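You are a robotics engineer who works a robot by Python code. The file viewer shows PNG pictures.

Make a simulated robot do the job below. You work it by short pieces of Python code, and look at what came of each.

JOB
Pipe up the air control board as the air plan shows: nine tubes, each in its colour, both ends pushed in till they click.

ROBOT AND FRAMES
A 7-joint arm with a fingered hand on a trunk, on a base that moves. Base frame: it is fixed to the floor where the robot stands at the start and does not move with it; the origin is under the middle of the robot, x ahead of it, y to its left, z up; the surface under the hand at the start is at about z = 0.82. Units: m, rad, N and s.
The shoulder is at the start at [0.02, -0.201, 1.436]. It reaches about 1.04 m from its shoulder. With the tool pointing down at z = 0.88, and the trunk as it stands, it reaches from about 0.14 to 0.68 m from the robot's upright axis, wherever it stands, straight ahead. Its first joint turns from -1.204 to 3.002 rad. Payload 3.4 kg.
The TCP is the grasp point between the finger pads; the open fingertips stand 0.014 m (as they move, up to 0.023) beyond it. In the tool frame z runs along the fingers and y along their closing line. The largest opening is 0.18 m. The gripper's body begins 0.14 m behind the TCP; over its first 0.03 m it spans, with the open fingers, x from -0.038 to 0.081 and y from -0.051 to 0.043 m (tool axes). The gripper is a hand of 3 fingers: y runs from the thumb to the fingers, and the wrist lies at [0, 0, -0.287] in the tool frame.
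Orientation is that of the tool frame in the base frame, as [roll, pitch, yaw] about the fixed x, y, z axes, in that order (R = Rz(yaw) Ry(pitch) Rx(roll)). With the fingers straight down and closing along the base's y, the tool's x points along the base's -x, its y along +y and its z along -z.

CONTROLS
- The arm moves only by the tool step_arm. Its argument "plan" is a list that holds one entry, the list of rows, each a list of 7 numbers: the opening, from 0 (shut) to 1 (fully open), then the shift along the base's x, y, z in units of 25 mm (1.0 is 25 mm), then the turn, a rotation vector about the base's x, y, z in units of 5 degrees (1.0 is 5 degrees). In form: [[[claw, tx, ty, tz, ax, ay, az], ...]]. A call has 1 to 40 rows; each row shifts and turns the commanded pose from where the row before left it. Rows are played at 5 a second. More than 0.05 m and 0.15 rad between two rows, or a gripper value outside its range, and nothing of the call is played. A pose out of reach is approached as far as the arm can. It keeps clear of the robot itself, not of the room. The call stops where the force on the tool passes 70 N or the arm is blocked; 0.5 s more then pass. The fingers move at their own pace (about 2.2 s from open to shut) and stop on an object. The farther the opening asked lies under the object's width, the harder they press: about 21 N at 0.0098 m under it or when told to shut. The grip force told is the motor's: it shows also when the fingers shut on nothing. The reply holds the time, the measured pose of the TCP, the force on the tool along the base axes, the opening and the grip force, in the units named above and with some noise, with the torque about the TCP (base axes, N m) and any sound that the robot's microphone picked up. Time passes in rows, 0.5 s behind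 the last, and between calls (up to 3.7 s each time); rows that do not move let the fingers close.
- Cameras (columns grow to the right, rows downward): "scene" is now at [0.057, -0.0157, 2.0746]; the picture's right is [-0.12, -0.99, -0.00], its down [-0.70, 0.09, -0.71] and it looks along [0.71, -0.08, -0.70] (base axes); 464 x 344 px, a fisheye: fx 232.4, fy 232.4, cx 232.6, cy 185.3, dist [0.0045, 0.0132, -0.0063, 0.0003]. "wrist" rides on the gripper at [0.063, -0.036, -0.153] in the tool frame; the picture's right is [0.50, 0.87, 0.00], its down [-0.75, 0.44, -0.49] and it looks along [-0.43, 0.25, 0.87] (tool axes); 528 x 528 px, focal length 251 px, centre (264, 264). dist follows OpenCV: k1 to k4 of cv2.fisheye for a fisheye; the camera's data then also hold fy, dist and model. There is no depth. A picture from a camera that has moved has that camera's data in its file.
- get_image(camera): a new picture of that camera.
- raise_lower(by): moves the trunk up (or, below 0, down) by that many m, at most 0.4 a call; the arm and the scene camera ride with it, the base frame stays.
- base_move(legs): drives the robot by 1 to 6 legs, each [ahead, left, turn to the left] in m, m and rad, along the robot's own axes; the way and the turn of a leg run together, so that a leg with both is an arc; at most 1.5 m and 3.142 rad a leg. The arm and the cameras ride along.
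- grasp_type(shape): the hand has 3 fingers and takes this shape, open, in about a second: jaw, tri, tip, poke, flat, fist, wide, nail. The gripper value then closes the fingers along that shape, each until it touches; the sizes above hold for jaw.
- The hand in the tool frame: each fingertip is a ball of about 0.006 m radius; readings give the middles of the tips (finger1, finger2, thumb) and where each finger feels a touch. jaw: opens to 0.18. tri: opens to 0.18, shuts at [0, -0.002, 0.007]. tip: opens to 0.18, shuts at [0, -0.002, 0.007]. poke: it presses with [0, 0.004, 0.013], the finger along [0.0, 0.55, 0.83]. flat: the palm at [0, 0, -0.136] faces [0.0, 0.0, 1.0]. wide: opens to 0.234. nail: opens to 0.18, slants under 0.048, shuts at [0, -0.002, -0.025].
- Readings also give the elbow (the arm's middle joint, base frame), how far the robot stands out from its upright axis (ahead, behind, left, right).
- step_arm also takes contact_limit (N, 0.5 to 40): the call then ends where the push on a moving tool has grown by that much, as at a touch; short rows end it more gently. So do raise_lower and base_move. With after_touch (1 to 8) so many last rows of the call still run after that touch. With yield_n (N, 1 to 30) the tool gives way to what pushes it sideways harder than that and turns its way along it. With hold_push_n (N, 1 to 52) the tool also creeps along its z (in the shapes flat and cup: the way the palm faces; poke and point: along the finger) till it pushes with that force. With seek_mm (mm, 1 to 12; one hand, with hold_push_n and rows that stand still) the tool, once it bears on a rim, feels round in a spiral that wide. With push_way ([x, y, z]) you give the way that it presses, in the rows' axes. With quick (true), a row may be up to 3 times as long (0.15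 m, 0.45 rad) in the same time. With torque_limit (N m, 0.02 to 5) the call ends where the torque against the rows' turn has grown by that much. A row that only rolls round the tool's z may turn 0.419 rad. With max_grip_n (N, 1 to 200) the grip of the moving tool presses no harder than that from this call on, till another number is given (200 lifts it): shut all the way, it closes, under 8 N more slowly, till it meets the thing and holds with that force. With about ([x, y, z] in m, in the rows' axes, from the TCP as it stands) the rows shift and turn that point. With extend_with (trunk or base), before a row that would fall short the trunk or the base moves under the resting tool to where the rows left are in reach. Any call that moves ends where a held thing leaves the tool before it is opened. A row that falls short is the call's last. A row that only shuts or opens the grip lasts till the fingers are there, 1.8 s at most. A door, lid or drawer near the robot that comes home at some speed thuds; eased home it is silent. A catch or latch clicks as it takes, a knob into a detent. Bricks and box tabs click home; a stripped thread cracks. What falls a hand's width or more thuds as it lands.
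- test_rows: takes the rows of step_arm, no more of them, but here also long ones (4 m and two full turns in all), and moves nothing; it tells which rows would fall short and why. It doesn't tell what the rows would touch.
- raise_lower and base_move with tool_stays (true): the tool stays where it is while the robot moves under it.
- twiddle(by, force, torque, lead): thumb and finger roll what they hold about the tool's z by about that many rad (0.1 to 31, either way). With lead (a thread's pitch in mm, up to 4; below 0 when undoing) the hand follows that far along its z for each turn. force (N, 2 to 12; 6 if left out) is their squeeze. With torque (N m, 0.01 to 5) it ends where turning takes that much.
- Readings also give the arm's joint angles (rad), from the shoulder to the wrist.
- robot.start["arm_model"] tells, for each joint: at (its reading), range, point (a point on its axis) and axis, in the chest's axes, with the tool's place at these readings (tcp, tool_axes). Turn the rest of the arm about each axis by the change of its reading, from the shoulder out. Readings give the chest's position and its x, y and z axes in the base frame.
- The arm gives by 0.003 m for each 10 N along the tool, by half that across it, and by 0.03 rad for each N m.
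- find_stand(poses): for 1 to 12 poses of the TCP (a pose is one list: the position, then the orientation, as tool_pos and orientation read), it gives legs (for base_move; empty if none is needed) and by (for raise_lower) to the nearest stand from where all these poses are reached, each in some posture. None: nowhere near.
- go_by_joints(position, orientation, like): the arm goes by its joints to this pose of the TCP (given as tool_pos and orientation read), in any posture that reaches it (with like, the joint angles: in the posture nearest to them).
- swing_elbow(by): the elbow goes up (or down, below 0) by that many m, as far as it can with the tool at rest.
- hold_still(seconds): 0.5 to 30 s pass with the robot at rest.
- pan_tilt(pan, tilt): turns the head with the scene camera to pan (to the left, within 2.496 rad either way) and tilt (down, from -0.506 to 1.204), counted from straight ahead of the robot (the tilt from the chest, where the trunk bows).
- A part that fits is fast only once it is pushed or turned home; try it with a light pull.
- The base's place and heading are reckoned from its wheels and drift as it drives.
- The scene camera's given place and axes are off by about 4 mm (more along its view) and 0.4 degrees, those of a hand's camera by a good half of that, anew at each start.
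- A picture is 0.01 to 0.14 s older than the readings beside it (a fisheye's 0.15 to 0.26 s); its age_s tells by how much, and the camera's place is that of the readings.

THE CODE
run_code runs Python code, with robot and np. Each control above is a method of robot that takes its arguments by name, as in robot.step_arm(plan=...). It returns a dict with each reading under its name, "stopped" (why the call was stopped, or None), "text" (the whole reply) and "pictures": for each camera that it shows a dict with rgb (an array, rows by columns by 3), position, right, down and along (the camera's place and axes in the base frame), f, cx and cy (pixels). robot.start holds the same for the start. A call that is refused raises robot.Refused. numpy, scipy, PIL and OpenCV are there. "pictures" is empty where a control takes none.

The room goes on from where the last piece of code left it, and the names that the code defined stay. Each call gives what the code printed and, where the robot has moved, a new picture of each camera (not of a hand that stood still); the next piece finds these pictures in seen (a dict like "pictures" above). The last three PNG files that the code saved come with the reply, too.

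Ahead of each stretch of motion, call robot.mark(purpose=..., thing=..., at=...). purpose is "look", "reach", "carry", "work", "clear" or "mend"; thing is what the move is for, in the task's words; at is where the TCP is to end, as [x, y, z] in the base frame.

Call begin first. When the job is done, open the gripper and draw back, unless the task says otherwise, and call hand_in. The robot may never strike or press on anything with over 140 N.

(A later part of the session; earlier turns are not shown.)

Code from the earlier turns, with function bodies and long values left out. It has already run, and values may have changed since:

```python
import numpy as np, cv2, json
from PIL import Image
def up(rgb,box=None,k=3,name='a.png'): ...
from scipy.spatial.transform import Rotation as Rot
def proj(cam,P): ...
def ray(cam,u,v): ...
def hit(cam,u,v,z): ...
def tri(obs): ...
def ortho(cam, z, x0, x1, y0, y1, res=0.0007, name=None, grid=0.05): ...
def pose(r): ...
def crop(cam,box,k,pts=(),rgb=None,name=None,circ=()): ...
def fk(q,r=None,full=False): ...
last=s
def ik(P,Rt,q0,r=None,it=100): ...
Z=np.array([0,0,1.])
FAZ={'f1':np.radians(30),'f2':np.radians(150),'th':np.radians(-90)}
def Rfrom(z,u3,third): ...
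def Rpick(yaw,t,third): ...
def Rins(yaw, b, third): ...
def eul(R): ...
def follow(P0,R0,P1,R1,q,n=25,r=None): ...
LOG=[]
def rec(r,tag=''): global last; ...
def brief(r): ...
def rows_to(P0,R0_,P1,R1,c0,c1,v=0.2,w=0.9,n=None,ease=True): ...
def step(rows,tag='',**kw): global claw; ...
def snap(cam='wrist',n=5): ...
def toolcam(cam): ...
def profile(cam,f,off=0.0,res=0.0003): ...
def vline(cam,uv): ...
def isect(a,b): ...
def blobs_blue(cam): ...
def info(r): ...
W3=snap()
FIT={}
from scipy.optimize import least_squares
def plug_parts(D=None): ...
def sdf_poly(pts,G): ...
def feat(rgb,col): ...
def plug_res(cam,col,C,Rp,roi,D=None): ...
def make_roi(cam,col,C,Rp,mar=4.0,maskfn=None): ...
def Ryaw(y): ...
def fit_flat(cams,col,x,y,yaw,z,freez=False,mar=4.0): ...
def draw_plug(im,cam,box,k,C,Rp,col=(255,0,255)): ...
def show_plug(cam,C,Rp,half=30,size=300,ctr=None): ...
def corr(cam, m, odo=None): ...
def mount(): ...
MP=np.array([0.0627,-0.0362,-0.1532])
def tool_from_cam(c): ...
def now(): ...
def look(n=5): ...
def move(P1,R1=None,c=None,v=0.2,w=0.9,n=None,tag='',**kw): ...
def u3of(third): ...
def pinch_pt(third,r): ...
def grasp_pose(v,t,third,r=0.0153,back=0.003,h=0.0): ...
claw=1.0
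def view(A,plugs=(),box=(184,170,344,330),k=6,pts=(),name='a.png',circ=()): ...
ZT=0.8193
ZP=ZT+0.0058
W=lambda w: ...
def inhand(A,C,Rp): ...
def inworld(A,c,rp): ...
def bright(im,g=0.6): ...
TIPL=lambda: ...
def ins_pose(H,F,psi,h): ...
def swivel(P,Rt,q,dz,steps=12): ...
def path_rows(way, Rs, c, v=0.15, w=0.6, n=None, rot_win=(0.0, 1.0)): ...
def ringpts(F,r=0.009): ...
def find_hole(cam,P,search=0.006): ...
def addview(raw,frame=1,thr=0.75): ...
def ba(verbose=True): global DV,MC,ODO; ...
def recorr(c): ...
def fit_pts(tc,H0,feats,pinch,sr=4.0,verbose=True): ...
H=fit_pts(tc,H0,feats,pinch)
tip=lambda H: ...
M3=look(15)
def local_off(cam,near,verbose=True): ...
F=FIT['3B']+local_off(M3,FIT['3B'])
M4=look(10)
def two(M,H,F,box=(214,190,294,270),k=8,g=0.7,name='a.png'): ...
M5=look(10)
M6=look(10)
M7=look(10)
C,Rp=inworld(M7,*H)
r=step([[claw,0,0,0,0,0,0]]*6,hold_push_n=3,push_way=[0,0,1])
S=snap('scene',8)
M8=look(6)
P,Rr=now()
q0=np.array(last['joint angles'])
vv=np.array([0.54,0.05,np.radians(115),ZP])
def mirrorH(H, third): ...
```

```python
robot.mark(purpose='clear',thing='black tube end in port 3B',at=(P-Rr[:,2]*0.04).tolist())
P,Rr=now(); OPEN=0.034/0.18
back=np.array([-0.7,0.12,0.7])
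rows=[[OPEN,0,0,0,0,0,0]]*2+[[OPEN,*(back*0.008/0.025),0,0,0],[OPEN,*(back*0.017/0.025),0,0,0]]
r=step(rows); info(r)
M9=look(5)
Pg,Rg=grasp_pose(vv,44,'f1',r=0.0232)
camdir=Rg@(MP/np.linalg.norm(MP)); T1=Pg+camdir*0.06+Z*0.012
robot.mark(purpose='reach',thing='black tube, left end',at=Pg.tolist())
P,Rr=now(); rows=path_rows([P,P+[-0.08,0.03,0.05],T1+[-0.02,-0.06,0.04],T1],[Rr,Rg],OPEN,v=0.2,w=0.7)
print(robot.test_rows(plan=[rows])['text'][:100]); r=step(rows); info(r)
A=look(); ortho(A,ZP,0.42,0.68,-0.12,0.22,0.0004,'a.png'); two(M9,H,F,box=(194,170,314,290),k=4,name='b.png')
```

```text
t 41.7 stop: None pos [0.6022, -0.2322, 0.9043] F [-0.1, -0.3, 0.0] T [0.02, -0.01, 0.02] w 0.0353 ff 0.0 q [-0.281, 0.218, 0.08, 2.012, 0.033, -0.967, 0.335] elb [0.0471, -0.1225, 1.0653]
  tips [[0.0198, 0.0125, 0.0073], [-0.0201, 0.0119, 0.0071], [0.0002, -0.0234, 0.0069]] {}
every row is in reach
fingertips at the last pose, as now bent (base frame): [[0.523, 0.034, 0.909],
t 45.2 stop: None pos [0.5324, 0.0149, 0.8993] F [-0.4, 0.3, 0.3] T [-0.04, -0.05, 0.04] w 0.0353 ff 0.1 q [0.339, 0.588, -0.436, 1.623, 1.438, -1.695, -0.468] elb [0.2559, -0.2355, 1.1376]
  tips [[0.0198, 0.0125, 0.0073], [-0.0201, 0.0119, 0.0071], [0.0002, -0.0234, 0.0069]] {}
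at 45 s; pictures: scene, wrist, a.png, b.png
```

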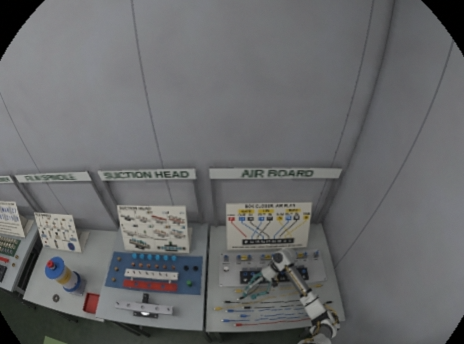

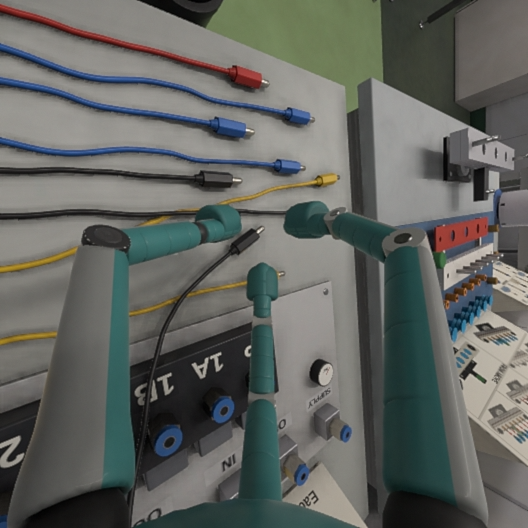

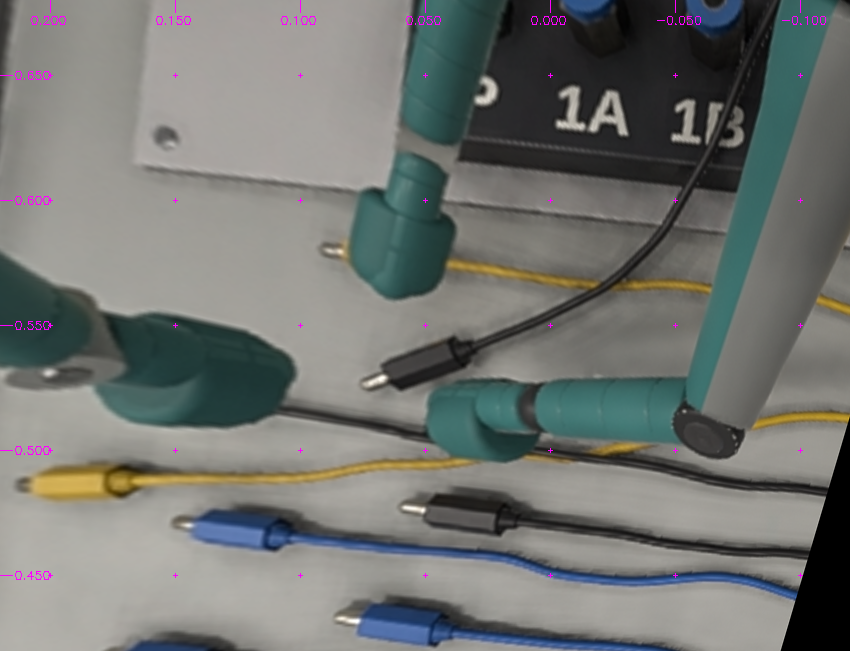

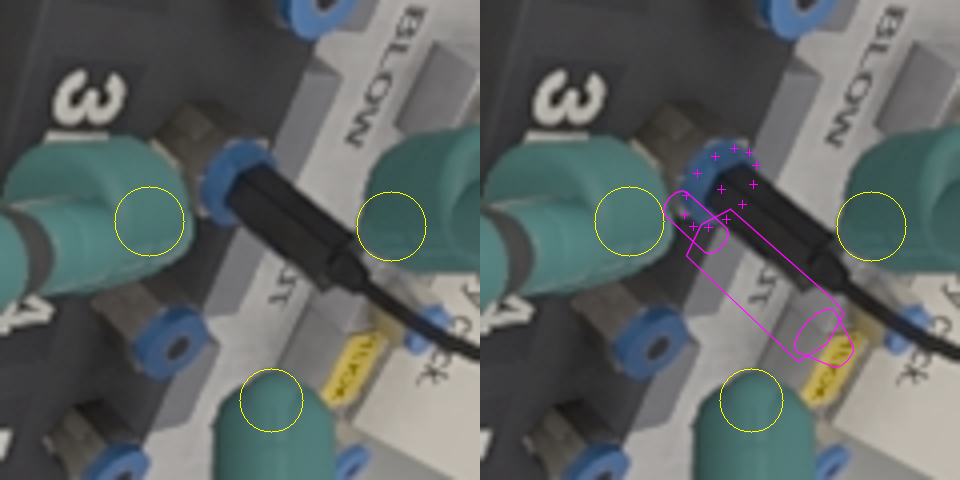

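```python
def Rz3(third): return Ryaw(FAZ[third]-FAZ['th'])
PIN=np.array([0,0.0038,0.0094])
def gpose(v,t,third,back=0.005,h=0.0):
    # xy from the final pinch point; z such that the open fingertips stand on the table
    a=np.array([np.cos(v[2]),np.sin(v[2]),0]); Rt=Rpick(v[2],t,third); Q=Rz3(third)
    P=np.array([v[0],v[1],0])-a*(back-0.0014)-Rt@Q@PIN
    P[2]=ZT+0.0082+h-(Rt@Q@np.array([0,0.0116,0.0073]))[2]
    return P,Rt
def descend(v,t,third,back=0.005):
    Pg,Rg=gpose(v,t,third,back); P,Rr=now()
    r=step(path_rows([P,Pg+[0,0,0.03],Pg+[0,0,0.009]],[Rr,Rg],claw,v=0.12,w=0.6))
    P,Rr=now(); d=(Pg-P)/0.025; rv=np.degrees(Rot.from_matrix(Rg@Rr.T).as_rotvec())/5
    n=int(np.ceil((P[2]-Pg[2]+0.009)/0.003))
    rows=[[claw,d[0],d[1],-0.003/0.025,*rv]]+[[claw,0,0,-0.003/0.025,0,0,0]]*(n-1)
    r=step(rows,contact_limit=2.5); info(r); return r
v,e=fit_flat([A],'black',0.535,0.05,np.radians(110),ZP); print(v,np.degrees(v[2]),e)
im1=view(A,[(v[[0,1,3]],Ryaw(v[2]))],box=(204,195,304,295),k=6,name=None)
descend(v,44,'f1')
B=look(8); Pt,Rt=B['tool']; print([np.round(Pt+Rt@t,4) for t in B['tips']])
v2,e=fit_flat([B],'black',*v[:3],ZP); print(v2,np.degrees(v2[2]),e)
Image.fromarray(bright(np.hstack([im1,view(B,[(v2[[0,1,3]],Ryaw(v2[2]))],box=(204,195,304,295),k=6,name=None)]),0.7)).save('a.png')
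```

```text
[0.53466515 0.04846643 1.91918294 0.8251    ] 109.96108246040019 0.5196244672194013
t 47.9 stop: stopped in row 5: the force on the tool changed by as much as was asked; the commanded pose now lies on the row's line, as far along as the tool got pos [0.5367, 0.0401, 0.8407] F [0.2, 0.1, 2.2] T [-0.05, 0.01, -0.02] w 0.0336 ff 0.0 q [0.298, 0.52, -0.468, 1.532, 1.347, -1.557, -0.485] elb [0.2454, -0.2155, 1.12]
  tips [[0.0198, 0.0125, 0.0073], [-0.0205, 0.0124, 0.0082], [0.0002, -0.0234, 0.0069]] {'touch': [None, [-0.022, 0.0092, 0.0144], [-0.0034, -0.0238, 0.0147]], 'stopped in row 5': "the force on the tool changed by as much as was asked; the commanded pose now lies on the row's line, as far along as the tool got"}
[array([0.5302, 0.0623, 0.8518]), array([0.5574, 0.0458, 0.827 ]), array([0.5187, 0.031 , 0.828 ])]
[0.53489212 0.05016044 1.91625288 0.8251    ] 109.79320259618537 0.4444574041722419
at 48 s; pictures: scene, wrist, a.png
```

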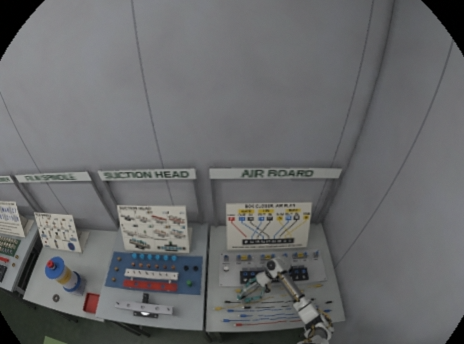

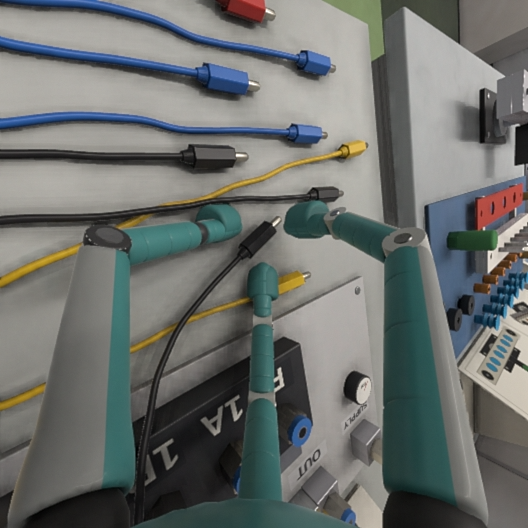

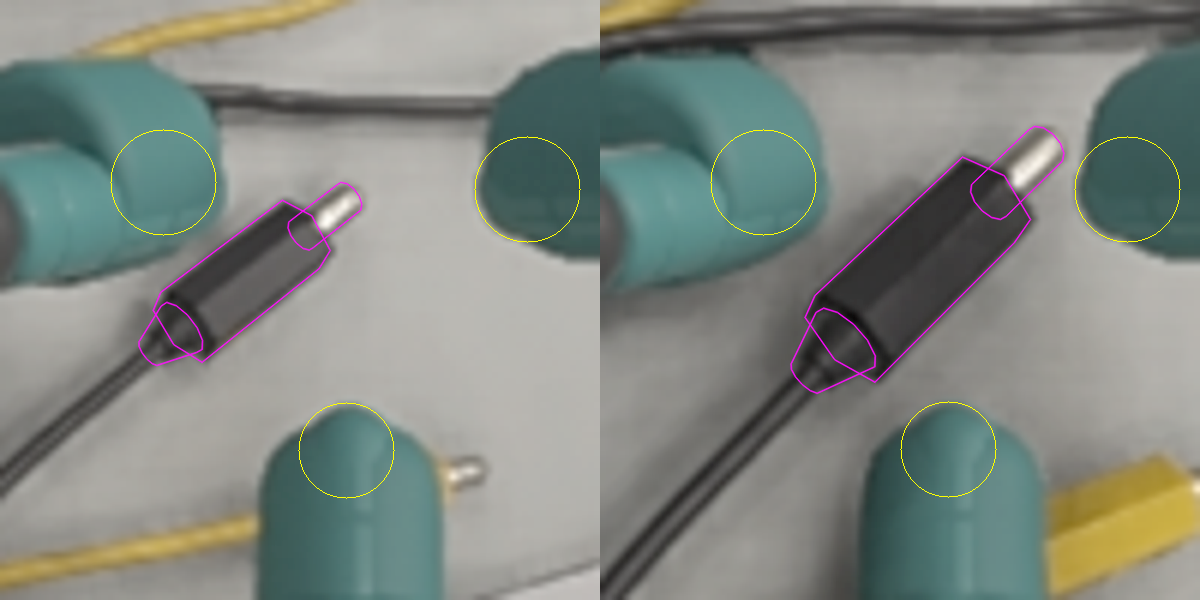

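```python
def close_on(v,third,cam,back=0.005,dz=0.0028,lift=0.012):
    Pt,Rt=cam['tool']; a=np.array([np.cos(v[2]),np.sin(v[2]),0]); b=np.cross(Z,a)
    d=Pt+Rt@Rz3(third)@PIN-v[[0,1,3]]; print('pinch vs centre: along %.4f lat %.4f up %.4f'%(d@a,d@b,d[2]))
    sh=(-b*(d@b)+a*(-(back-0.0014)-d@a))/0.025; k=-dz/0.025
    rows=[[W(0.027),*(sh*0.7+[0,0,0.4*k]),0,0,0],[W(0.020),*(sh*0.3+[0,0,0.45*k]),0,0,0],[W(0.007),0,0,0.15*k,0,0,0],[W(0.007),0,0,0,0,0,0],[W(0.007),0,0,0,0,0,0]]
    r=step(rows); info(r); G=look(3); H0=inhand(G,v[[0,1,3]]+a*0.0014+Z*0.0025,Ryaw(v[2]))
    return H0,G
def touches(n=3):
    t=np.array([r_['touch'] for t_,r_ in LOG[-n:] if r_.get('touch') and all(x is not None for x in r_['touch'])]); return t.mean(0) if len(t) else None
def pinch_from_touch(third,n=3):
    idx=[i for i in range(3) if i!=['f1','f2','th'].index(third)]
    t=[np.mean([r_['touch'][i] for i in idx],0) for t_,r_ in LOG[-n:] if r_.get('touch') and all(r_['touch'][i] is not None for i in idx) and r_['finger_force']>8]
    return np.mean(t,0)
def fit_hand(cam,col,H0,pinch,sr=4.0,mar=4.0):
    tc=toolcam(cam); x=np.zeros(6); sc=np.array([1e-3]*3+[0.02]*3)
    mk=lambda x:(H0[0]+H0[1]@x[:3],H0[1]@Rot.from_rotvec(x[3:]).as_matrix())
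    for it in range(3):
        roi=make_roi(tc,col,*mk(x),mar)
        def fn(w):
            y=x+w*sc; c,R_=mk(y)
            return np.r_[plug_res(tc,col,c,R_,roi)*1.3,(R_.T@(pinch-c))[1:]/0.0007,y[:3]/0.003,y[3:]/np.radians([8,sr,sr])]
        o=least_squares(fn,np.zeros(6),max_nfev=40); x=x+o.x*sc
    print('shift',np.round(x[:3],4),'rot',np.round(np.degrees(x[3:]),1),'n',len(roi[1]),'rms',round(np.sqrt(np.mean(o.fun[:-8]**2))/1.3,2),'pinch',np.round(mk(x)[1].T@(pinch-mk(x)[0]),4))
    return mk(x)
H0,G=close_on(v2,'f1',B)
robot.mark(purpose='carry',thing='black tube, left end to TUCK IN',at=(FIT['TI']+[0,0,0.03]).tolist())
r=step([[claw,0,0,0.003/0.025,0,0,0],[claw,0,0,0.007/0.025,0,0,0],[claw,0,0,0.010/0.025,0,0,0]]); info(r)
G2=look(12); H=fit_hand(G2,'black',H0,pinch_from_touch('f1',2))
two(G2,H,FIT['TI'],box=(222,200,302,280))
```

```text
pinch vs centre: along -0.0052 lat 0.0013 up 0.0064
t 49.6 stop: stopped in row 5: the held thing left the tool; the commanded pose is now the measured one pos [0.5401, 0.0405, 0.84] F [0.0, -0.8, 4.3] T [0.05, 0.05, 0.01] w 0.01 ff 5.0 q [0.302, 0.517, -0.468, 1.524, 1.349, -1.557, -0.49] elb [0.246, -0.2121, 1.1194]
  tips [[0.0068, 0.0006, 0.0055], [-0.0013, 0.0051, 0.0041], [-0.0002, -0.0091, 0.0061]] {'mean force': [0.64, -0.42, 5.09], 'touch': [None, [0.0005, 0.0019, 0.009], [-0.0016, -0.0055, 0.0081]], 'stopped in row 5': 'the held thing left the tool; the commanded pose is now the measured one'}
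t 50.8 stop: stopped in row 3: the held thing left the tool; the commanded pose is now the measured one pos [0.5393, 0.0408, 0.8491] F [0.9, 0.3, -0.4] T [0.01, 0.01, 0.0] w 0.006 ff 0.0 q [0.3, 0.527, -0.463, 1.553, 1.356, -1.566, -0.469] elb [0.245, -0.2156, 1.1189]
  tips [[0.0083, 0.0046, 0.0075], [-0.0088, 0.0048, 0.0069], [0.0, -0.0093, 0.0073]] {'stopped in row 3': 'the held thing left the tool; the commanded pose is now the measured one'}
numpy/_core/fromnumeric.py:3860: RuntimeWarning: Mean of empty slice.
  return _methods._mean(a, axis=axis, dtype=dtype,
numpy/_core/_methods.py:144: RuntimeWarning: invalid value encountered in scalar divide
  ret = ret.dtype.type(ret / rcount)
Traceback (most recent call last):
  File "code34", line 29, in <module>
    G2=look(12); H=fit_hand(G2,'black',H0,pinch_from_touch('f1',2))
                   ~~~~~~~~^^^^^^^^^^^^^^^^^^^^^^^^^^^^^^^^^^^^^^^^
  File "code34", line 23, in fit_hand
    o=least_squares(fn,np.zeros(6),max_nfev=40); x=x+o.x*sc
ValueError: Residuals are not finite in the initial point.
at 51 s; pictures: scene, wrist
```

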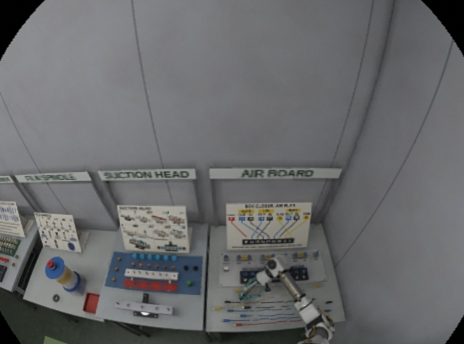

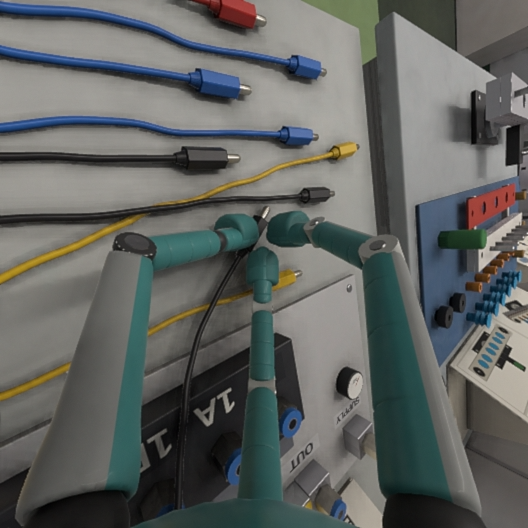

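```python
G2=look(8)
Image.fromarray(bright(np.hstack([view(G,[(v2[[0,1,3]],Ryaw(v2[2]))],box=(212,190,312,290),k=6.5,name=None),view(G2,[(v2[[0,1,3]],Ryaw(v2[2]))],box=(212,190,312,290),k=6.5,name=None)]),0.7)).save('a.png')
print(B['tool'][0],G['tool'][0],G2['tool'][0])
Image.fromarray(np.hstack([profile(G2,'f1',0.006),profile(M3,'f1',0.006),profile(W3,'f1',0.006)])).save('b.png')
```

```text
[0.53670834 0.04125974 0.84093255] [0.53902287 0.04202076 0.84155355] [0.53901228 0.04180361 0.84894348]
at 51 s; pictures: a.png, b.png
```

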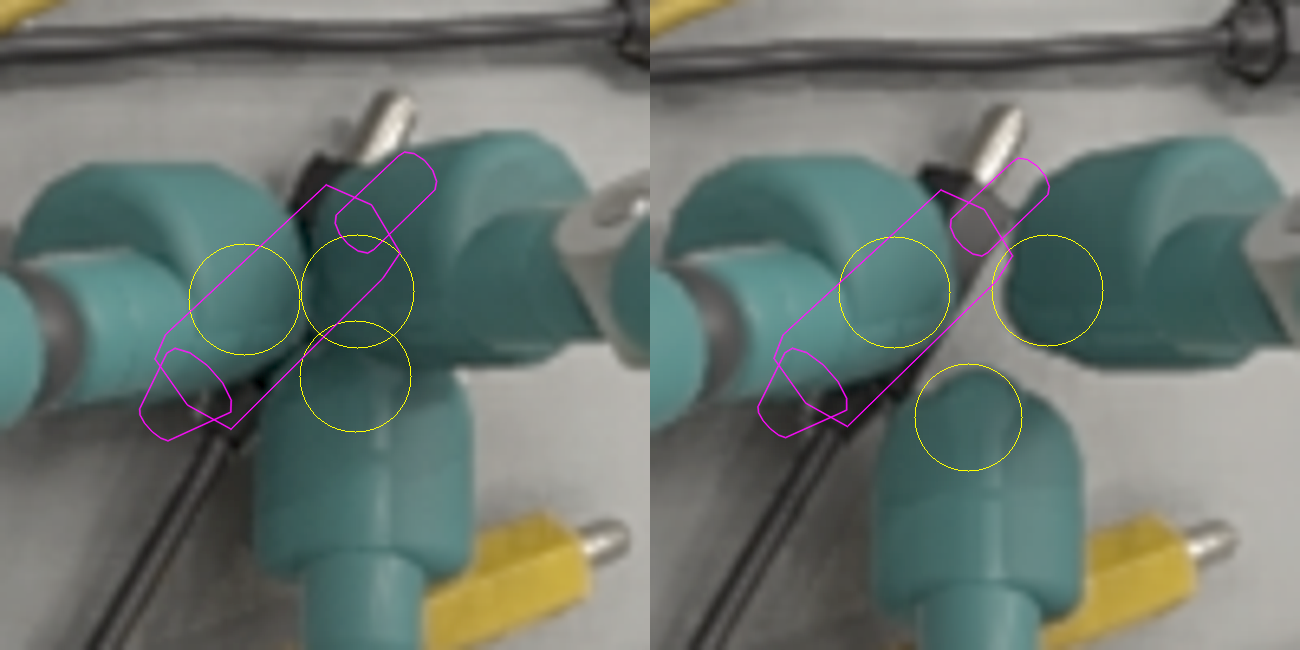

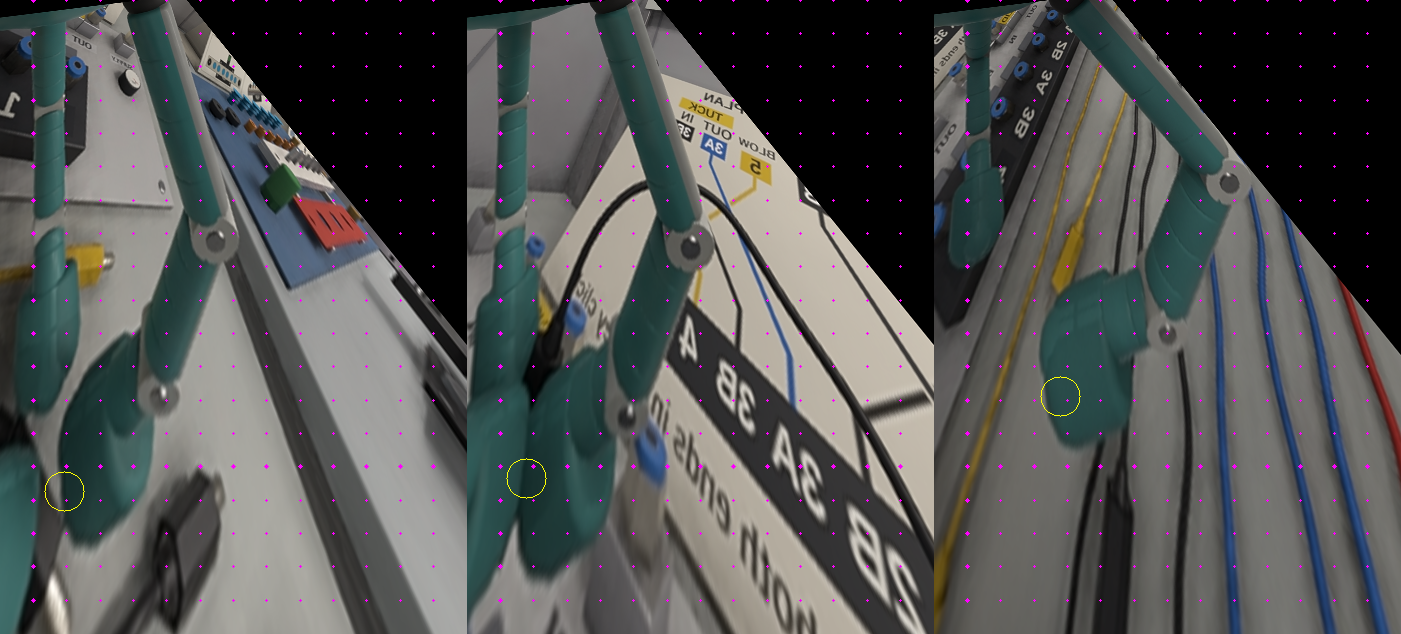

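```python
robot.mark(purpose='mend',thing='black tube, left end (grip again)',at=now()[0].tolist())
r=step([[OPEN,0,0,0.002/0.025,0,0,0],[OPEN,0,0,0,0,0,0]]); info(r)
A=look(8)
v,e=fit_flat([A],'black',0.532,0.048,np.radians(125),ZP); print(v,np.degrees(v[2]),e)
Image.fromarray(bright(np.hstack([view(A,[],box=(204,190,304,290),k=6,name=None),view(A,[(v[[0,1,3]],Ryaw(v[2]))],box=(204,190,304,290),k=6,name=None)]),0.7)).save('a.png')
```

```text
t 51.6 stop: None pos [0.5373, 0.0417, 0.8528] F [-0.3, -0.2, -0.2] T [0.02, -0.01, 0.0] w 0.0329 ff 0.1 q [0.298, 0.529, -0.461, 1.564, 1.358, -1.569, -0.461] elb [0.2458, -0.2152, 1.1196]
  tips [[0.0197, 0.0116, 0.0084], [-0.0201, 0.011, 0.0064], [-0.0002, -0.0246, 0.0081]] {}
[0.53447621 0.0521936  2.20932602 0.8251    ] 126.58505643039699 0.5800405555926396
at 52 s; pictures: scene, wrist, a.png
```

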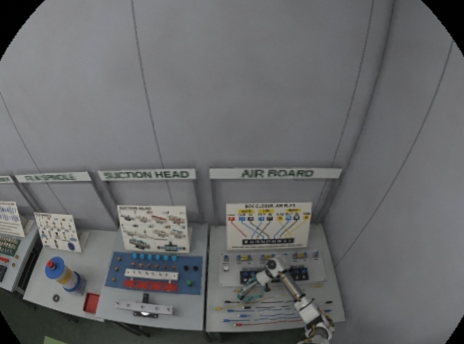

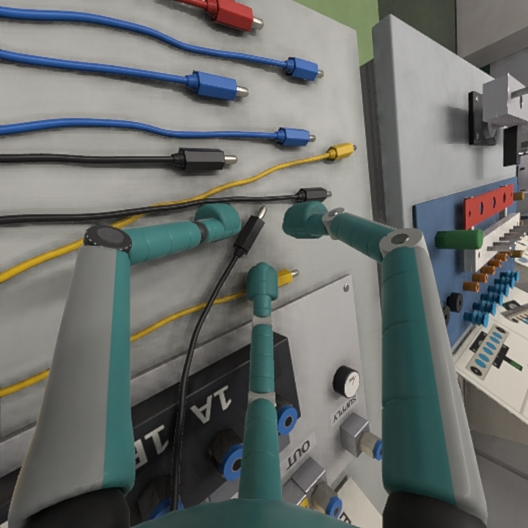

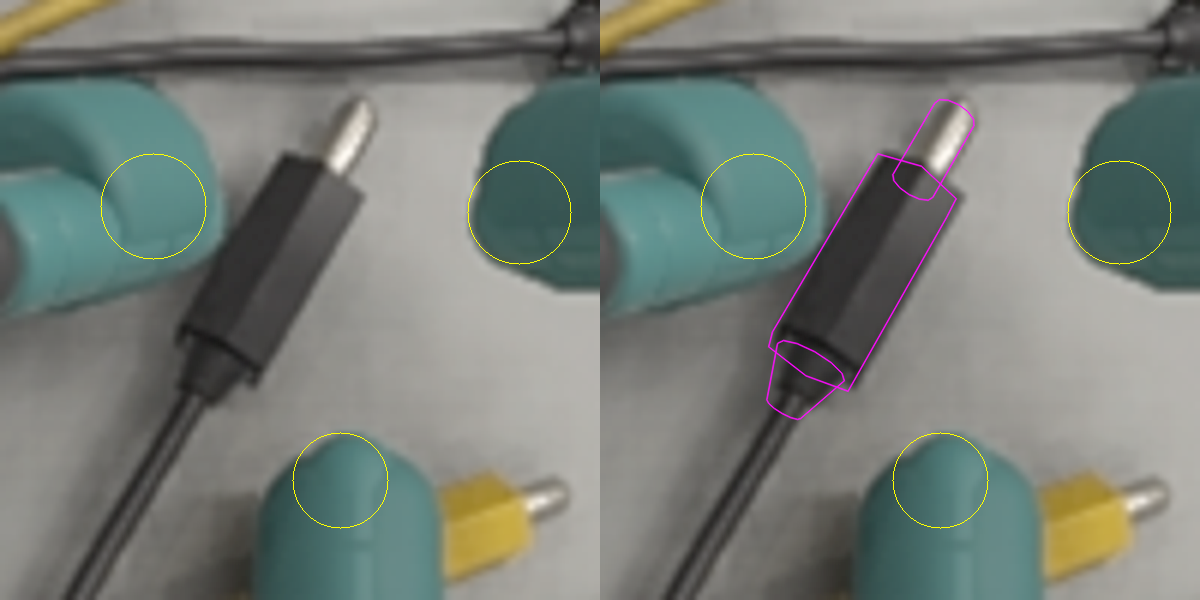

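```python
Pg,Rg=gpose(v,42,'f1',back=0.002); P,Rr=now()
r=step(path_rows([P,Pg+[0,0,0.009]],[Rr,Rg],W(0.028),v=0.12,w=0.5))
P,Rr=now(); d=(Pg-P)/0.025; print(d*0.025)
r=step([[claw,d[0],d[1],-0.003/0.025,0,0,0]]+[[claw,0,0,-0.003/0.025,0,0,0]]*6,contact_limit=2.5); info(r)
def on_table(third,v,col):
    B=look(6); Pt,Rt=B['tool']; idx=[i for i in range(3) if i!=['f1','f2','th'].index(third)]
    tw=np.array([Pt+Rt@t for t in B['tips']]); zt=tw[idx,2].mean()-0.008
    v2,e=fit_flat([B],col,*v[:3],zt+0.0058); a=np.array([np.cos(v2[2]),np.sin(v2[2]),0]); b=np.cross(Z,a); c=v2[[0,1,3]]
    print('table z %.4f'%zt,'plug',np.round(v2[:2],4),round(np.degrees(v2[2]),1),'e %.2f'%e,'tips(al,lat,up) mm',[np.round(1000*np.array([(t-c)@a,(t-c)@b,(t-c)[2]]),1).tolist() for t in tw])
    return B,v2
B,v2=on_table('f1',v,'black')
view(B,[(v2[[0,1,3]],Ryaw(v2[2]))],box=(204,195,304,295),k=6);
```

```text
[ 0.0025531   0.00137347 -0.00956757]
t 54.3 stop: stopped in row 5: the force on the tool changed by as much as was asked; the commanded pose now lies on the row's line, as far along as the tool got pos [0.5383, 0.0505, 0.8431] F [0.3, 0.8, 2.4] T [0.0, -0.05, 0.02] w 0.0269 ff 0.1 q [0.461, 0.459, -0.606, 1.393, 1.335, -1.702, -0.677] elb [0.3006, -0.189, 1.1292]
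  tips [[0.0174, 0.0106, 0.008], [-0.0174, 0.0102, 0.0071], [0.0, -0.0201, 0.0075]] {'touch': [None, [-0.0334, 0.0164, -0.004], None], 'stopped in row 5': "the force on the tool changed by as much as was asked; the commanded pose now lies on the row's line, as far along as the tool got"}
table z 0.8234 plug [0.532  0.0507] 125.2 e 0.52 tips(al,lat,up) mm [[17.9, -4.2, 22.0], [-4.9, -21.8, 2.4], [-5.5, 13.1, 2.0]]
at 54 s; pictures: scene, wrist, a.png
```

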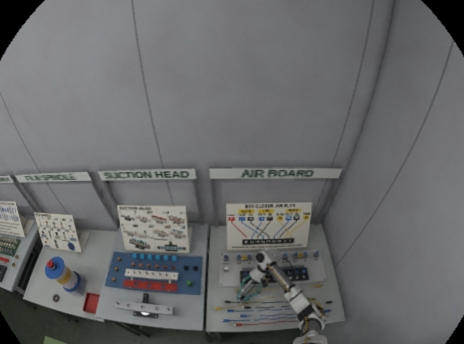

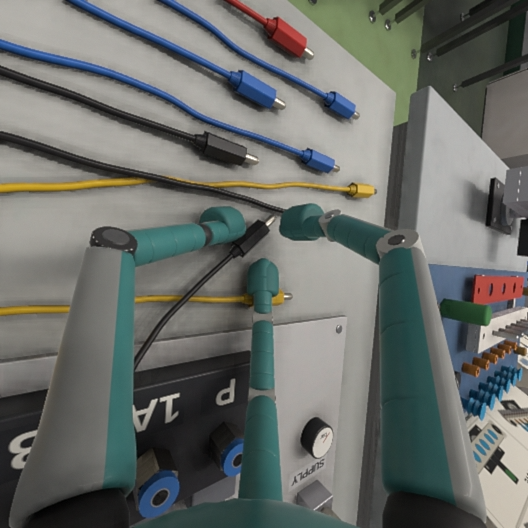

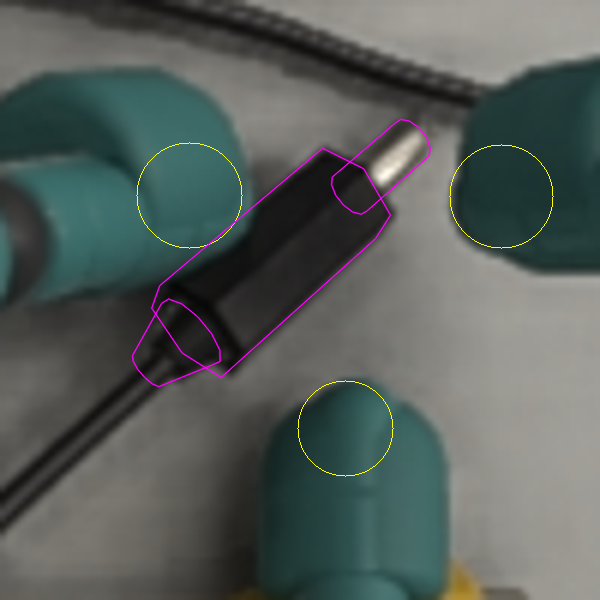

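```python
a=np.array([np.cos(v[2]),np.sin(v[2]),0]); b=np.cross(Z,a)
Pg,Rg=gpose(v,39,'f1',back=0.002); P,Rr=now(); rv=np.degrees(Rot.from_matrix(Rg@Rr.T).as_rotvec())/5
sh=(b*0.002+Z*0.001)/0.025
r=step([[W(0.022),*sh,*rv],[W(0.022),0,0,0,0,0,0]]+[[W(0.022),0,0,-0.002/0.025,0,0,0]]*7,contact_limit=3); info(r)
B,v2=on_table('f1',v,'black')
view(B,[(v2[[0,1,3]],Ryaw(v2[2]))],box=(204,195,304,295),k=6);
```

```text
t 55.9 stop: stopped in row 5: the force on the tool changed by as much as was asked; the commanded pose now lies on the row's line, as far along as the tool got pos [0.537, 0.048, 0.8437] F [-0.2, 0.0, -0.6] T [0.0, -0.05, 0.0] w 0.0222 ff 0.0 q [0.44, 0.476, -0.616, 1.463, 1.297, -1.688, -0.637] elb [0.2929, -0.196, 1.1286]
  tips [[0.015, 0.0081, 0.0071], [-0.0164, 0.0087, 0.0069], [0.0001, -0.0179, 0.0064]] {'stopped in row 5': "the force on the tool changed by as much as was asked; the commanded pose now lies on the row's line, as far along as the tool got"}
table z 0.8252 plug [0.5303 0.0502] 127.8 e 0.51 tips(al,lat,up) mm [[13.9, -3.6, 18.5], [-7.5, -19.3, 1.7], [-6.4, 11.9, 2.7]]
at 56 s; pictures: scene, wrist, a.png
```

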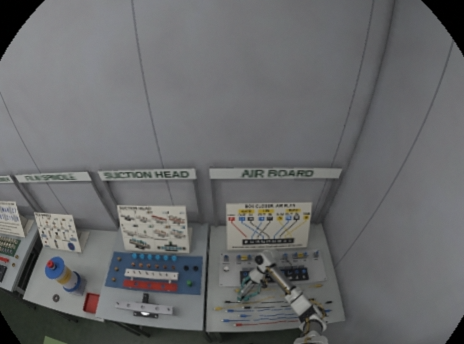

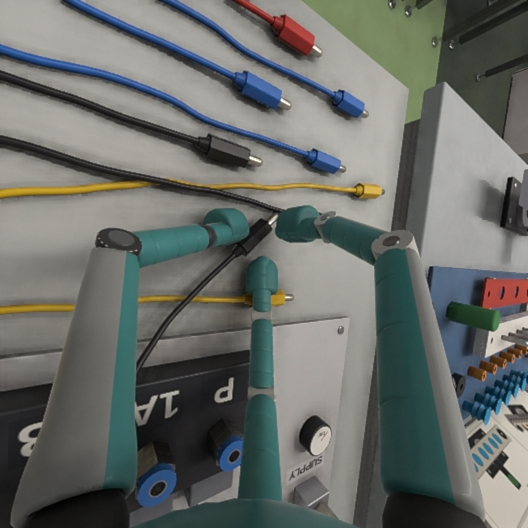

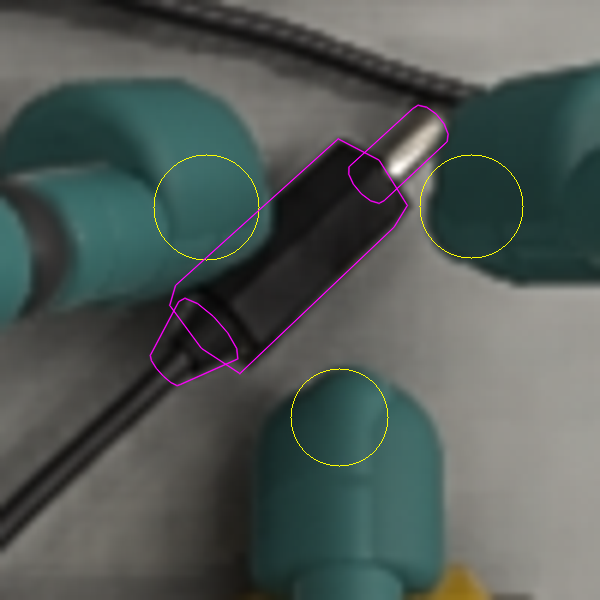

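```python
def rel(B,third,v,col,z=None):
    Pt,Rt=B['tool']; tw=np.array([Pt+Rt@t for t in B['tips']])
    v2,e=fit_flat([B],col,*v[:3],ZP if z is None else z); a=np.array([np.cos(v2[2]),np.sin(v2[2]),0]); b=np.cross(Z,a); c=v2[[0,1,3]]
    T=np.array([[(t-c)@a,(t-c)@b,(t-c)[2]] for t in tw])
    print('plug',np.round(v2[:2],4),round(np.degrees(v2[2]),1),'e %.2f'%e,'tips(al,lat,up) mm',np.round(1000*T,1).tolist()); return v2,T
v2,T=rel(B,'f1',v,'black'); a=np.array([np.cos(v2[2]),np.sin(v2[2]),0]); b=np.cross(Z,a)
sh=(-b*T[1:,1].mean()+a*(-0.005-T[1:,0].mean()))/0.025; print(sh*25)
r=step([[claw,*sh,0,0,0]]+[[claw,0,0,-0.002/0.025,0,0,0]]*7,contact_limit=3); info(r)
B=look(6); v2,T=rel(B,'f1',v,'black')
view(B,[(v2[[0,1,3]],Ryaw(v2[2]))],box=(204,195,304,295),k=6);
```

```text
plug [0.5302 0.0542] 128.8 e 0.50 tips(al,lat,up) mm [[10.6, -1.3, 24.3], [-11.0, -16.7, 7.6], [-9.3, 14.5, 8.6]]
[-4.09493347  3.31727459  0.        ]
t 57.4 stop: stopped in row 5: the force on the tool changed by as much as was asked; the commanded pose now lies on the row's line, as far along as the tool got pos [0.532, 0.0507, 0.838] F [0.1, -0.4, 0.9] T [0.01, -0.01, 0.01] w 0.0218 ff 0.1 q [0.429, 0.475, -0.62, 1.466, 1.29, -1.679, -0.637] elb [0.2878, -0.1958, 1.1289]
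  tips [[0.015, 0.0081, 0.0071], [-0.0147, 0.0094, 0.0076], [-0.0005, -0.0175, 0.0061]] {'touch': [None, None, [-0.0039, -0.0178, 0.0134]], 'stopped in row 5': "the force on the tool changed by as much as was asked; the commanded pose now lies on the row's line, as far along as the tool got"}
plug [0.5309 0.0559] 127.6 e 0.66 tips(al,lat,up) mm [[15.5, 0.7, 19.2], [-3.9, -15.0, 3.1], [-5.2, 15.5, 3.4]]
at 57 s; pictures: scene, wrist, a.png
```

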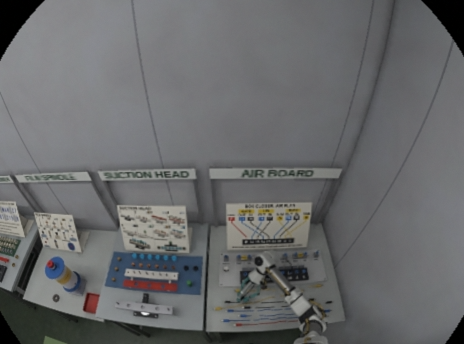

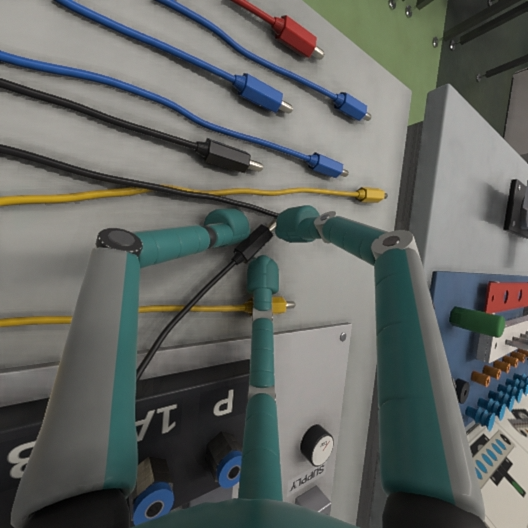

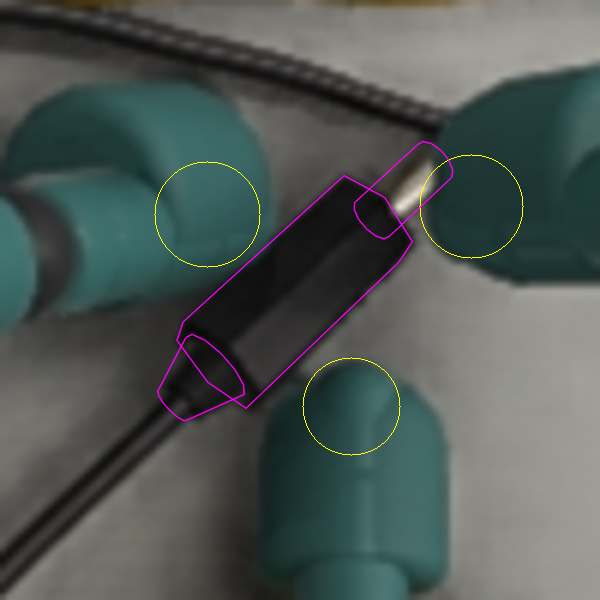

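```python
robot.mark(purpose='reach',thing='black tube, left end',at=now()[0].tolist())
still=lambda c,n:[[c,0,0,0,0,0,0]]*n
r=step(still(claw,3),hold_push_n=4,push_way=[0,0,-1]); info(r)
r=step(still(0.0,5),hold_push_n=4,push_way=[0,0,-1],max_grip_n=6); info(r)
G=look(8); Pt,Rt=G['tool']; c=v2[[0,1,3]]; a=np.array([np.cos(v2[2]),np.sin(v2[2]),0]); b=np.cross(Z,a); Mx=np.stack([a,b,Z])
print(Pt,'tips',np.round(1000*np.array([Mx@(Pt+Rt@t-c) for t in G['tips']]),1).tolist(),'touch',[None if t is None else np.round(1000*Mx@(Pt+Rt@np.array(t)-c),1).tolist() for t in r.get('touch',[])])
Image.fromarray(bright(np.hstack([view(G,[],box=(222,200,302,280),k=8,name=None),view(G,[(v2[[0,1,3]],Ryaw(v2[2]))],box=(222,200,302,280),k=8,name=None)]),0.7)).save('a.png')
```

```text
t 58.2 stop: None pos [0.532, 0.0506, 0.8379] F [-1.0, -0.6, 4.5] T [-0.04, 0.07, -0.01] w 0.0226 ff 0.2 q [0.431, 0.473, -0.62, 1.464, 1.29, -1.677, -0.637] elb [0.2878, -0.1958, 1.1289]
  tips [[0.015, 0.0081, 0.0071], [-0.0147, 0.0094, 0.0076], [-0.0005, -0.0175, 0.0061]] {'mean force': [-0.37, -0.62, 2.31], 'touch': [None, None, [-0.0044, -0.0191, 0.0141]]}
t 60.3 stop: None pos [0.5312, 0.0509, 0.8384] F [-0.7, 1.4, 3.8] T [0.04, 0.0, -0.02] w 0.0137 ff 6.3 q [0.429, 0.473, -0.62, 1.459, 1.292, -1.676, -0.642] elb [0.2892, -0.1896, 1.1262]
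  tips [[0.0081, 0.0034, 0.0073], [-0.0081, 0.006, 0.0061], [-0.0002, -0.0124, 0.0059]] {'mean force': [-0.89, 1.16, 3.82], 'touch': [[0.0055, 0.0039, 0.0132], [-0.0078, 0.0037, 0.0075], [-0.0034, -0.0095, 0.0084]]}
[0.52979721 0.05301401 0.83698715] tips [[9.8, 3.5, 11.7], [-1.0, -6.7, 4.6], [-2.6, 13.3, 3.3]] touch [[12.0, 1.8, 5.9], [-0.8, -4.5, 3.0], [-2.1, 9.1, 0.5]]
at 60 s; pictures: scene, wrist, a.png
```

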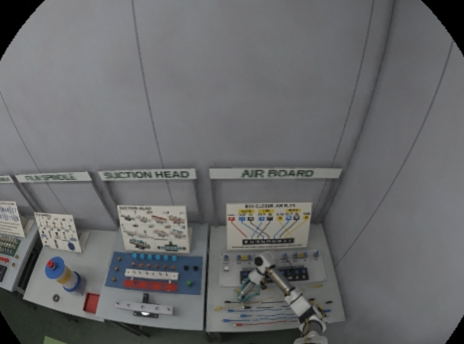

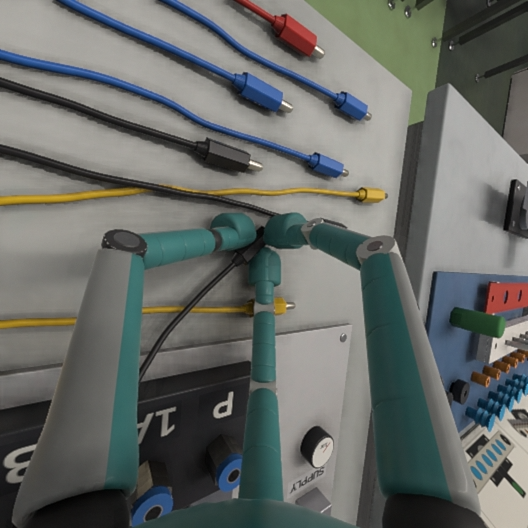

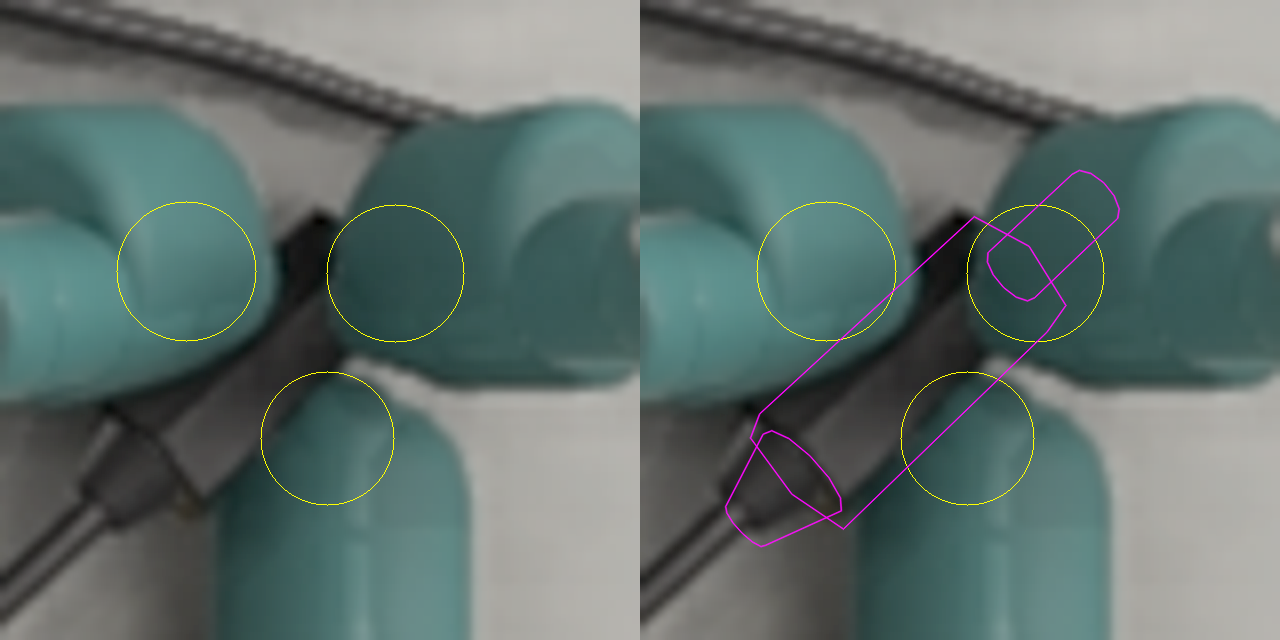

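```python
def gstate(r,G,v2):
    Pt,Rt=G['tool']; c=v2[[0,1,3]]; a=np.array([np.cos(v2[2]),np.sin(v2[2]),0]); Mx=np.stack([a,np.cross(Z,a),Z])
    print('  tips',np.round(1000*np.array([Mx@(Pt+Rt@t-c) for t in G['tips']]),1).tolist(),'touch',[None if t is None else np.round(1000*Mx@(Pt+Rt@np.array(t)-c),1).tolist() for t in r.get('touch',[])])
r=step(still(0.0,3),max_grip_n=200); info(r); G1=look(6); gstate(r,G1,v2)
if r['finger_force']>12 and not r['stopped']:
    robot.mark(purpose='carry',thing='black tube, left end to TUCK IN',at=(FIT['TI']+[0,0,0.03]).tolist())
    r=step([[claw,0,0,0.004/0.025,0,0,0],[claw,0,0,0.007/0.025,0,0,0],[claw,0,0,0.009/0.025,0,0,0]]); info(r)
G2=look(10); H0=inhand(G,v2[[0,1,3]]+b*0.002,Ryaw(v2[2]))
Image.fromarray(bright(np.hstack([view(G1,[inworld(G1,*H0)],box=(222,200,302,280),k=8,name=None),view(G2,[inworld(G2,*H0)],box=(222,200,302,280),k=8,name=None)]),0.7)).save('a.png')
```

```text
t 61.5 stop: None pos [0.5321, 0.0525, 0.8386] F [-1.5, 2.6, 6.3] T [0.04, 0.01, -0.02] w 0.014 ff 21.0 q [0.429, 0.473, -0.62, 1.461, 1.293, -1.676, -0.644] elb [0.2881, -0.1928, 1.1281]
  tips [[0.005, 0.0021, 0.0051], [-0.0067, 0.0062, 0.0062], [0.0002, -0.0094, 0.0038]] {'mean force': [-1.36, 2.06, 5.56], 'touch': [[0.0013, 0.0041, 0.012], [-0.008, 0.0019, 0.0098], [-0.0031, -0.0069, 0.0068]]}
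  tips [[6.2, 3.1, 12.0], [0.4, -6.2, 6.0], [-2.2, 10.8, 6.7]] touch [[8.7, -0.5, 5.2], [0.2, -3.2, 1.2], [-1.6, 6.9, 3.4]]
t 62.6 stop: None pos [0.5323, 0.0513, 0.857] F [-0.5, 0.7, -0.7] T [-0.02, 0.0, -0.04] w 0.014 ff 15.0 q [0.433, 0.489, -0.607, 1.515, 1.306, -1.707, -0.595] elb [0.2891, -0.1972, 1.1287]
  tips [[0.0034, 0.0025, 0.0045], [-0.0067, 0.0062, 0.0062], [0.0002, -0.0094, 0.0038]] {'touch': [[0.0008, 0.0031, 0.0099], [-0.0087, 0.0025, 0.0115], [-0.0025, -0.0075, 0.008]]}
at 63 s; pictures: scene, wrist, a.png
```

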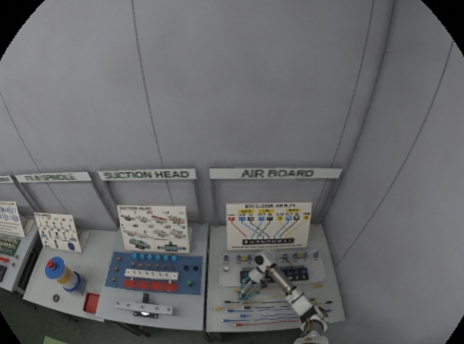

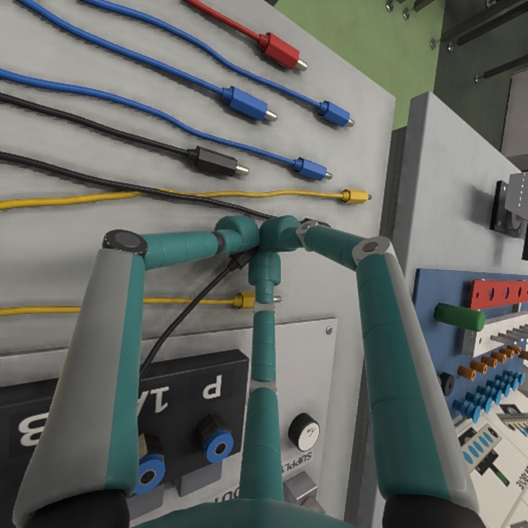

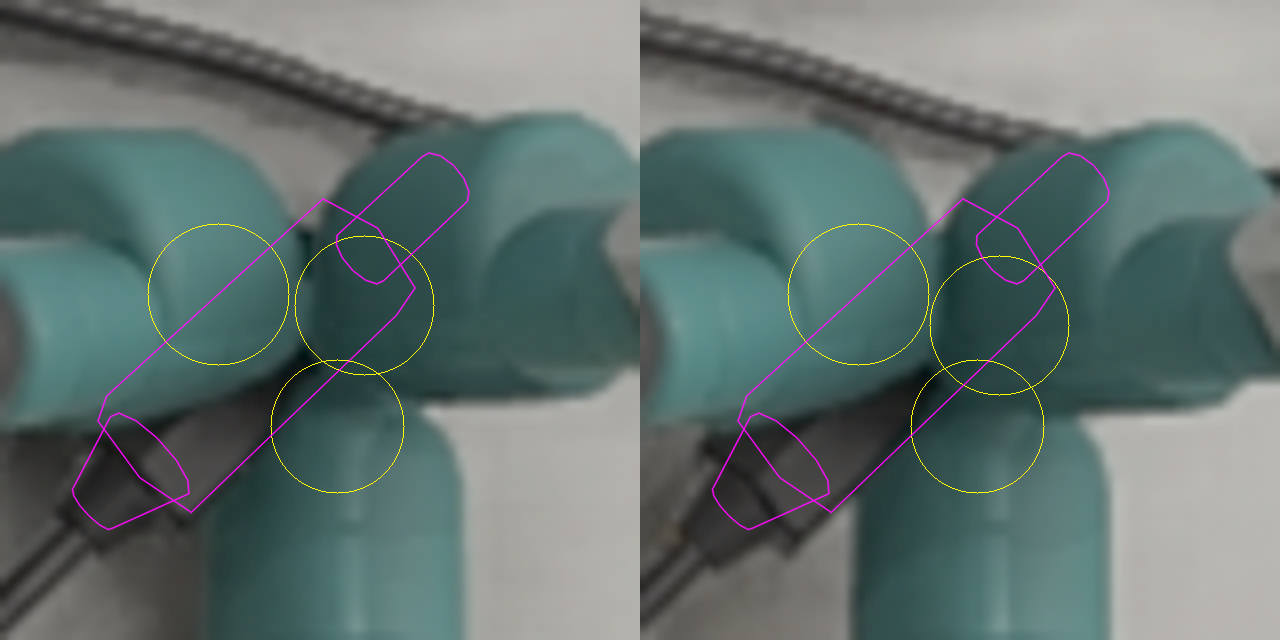

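```python
G2=look(25)
pinch=pinch_from_touch('f1',1); H0b=(H0[0]-H0[1][:,0]*0.003,H0[1]); H=fit_hand(G2,'black',H0b,pinch,sr=6)
print('touches in plug frame',np.round(1000*(np.array(last['touch'])-H[0])@H[1],1).tolist(),'tip',tip(H))
def plain(M,box,k,g=0.55): return bright(crop(M,box,k),g)
def edges(im,cam,box,k,C,Rp,col=(255,0,255)):
    pb=plug_parts()['body']@Rp.T+C; uv=((proj(cam,pb)-box[:2])*k*16).astype(int); cp=cam['position']
    for i in range(6):
        j=(i+1)%6; n=(pb[i]+pb[j]+pb[i+6]+pb[j+6])/4-C
        if n@(cp-pb[i])>0: cv2.polylines(im,[uv[[i,j,j+6,i+6]].astype(np.int32)],True,col,1,cv2.LINE_AA,4)
    return draw_plug(im,cam,np.array(box),k,C,Rp,col)
box=(218,225,278,285); k=11
Image.fromarray(np.hstack([plain(G2,box,k),edges(plain(G2,box,k),G2,box,k,*inworld(G2,*H))])).save('a.png')
```

```text
shift [-0.0026 -0.0001  0.0002] rot [-2.6 -1.8  0.4] n 439 rms 0.62 pinch [0.0055 0.     0.0001]
touches in plug frame [[12.1, -2.0, 5.0], [6.2, -5.8, -1.7], [4.7, 5.8, 1.9]] tip [0.00862878 0.00518589 0.02223622]
at 63 s; pictures: a.png
```

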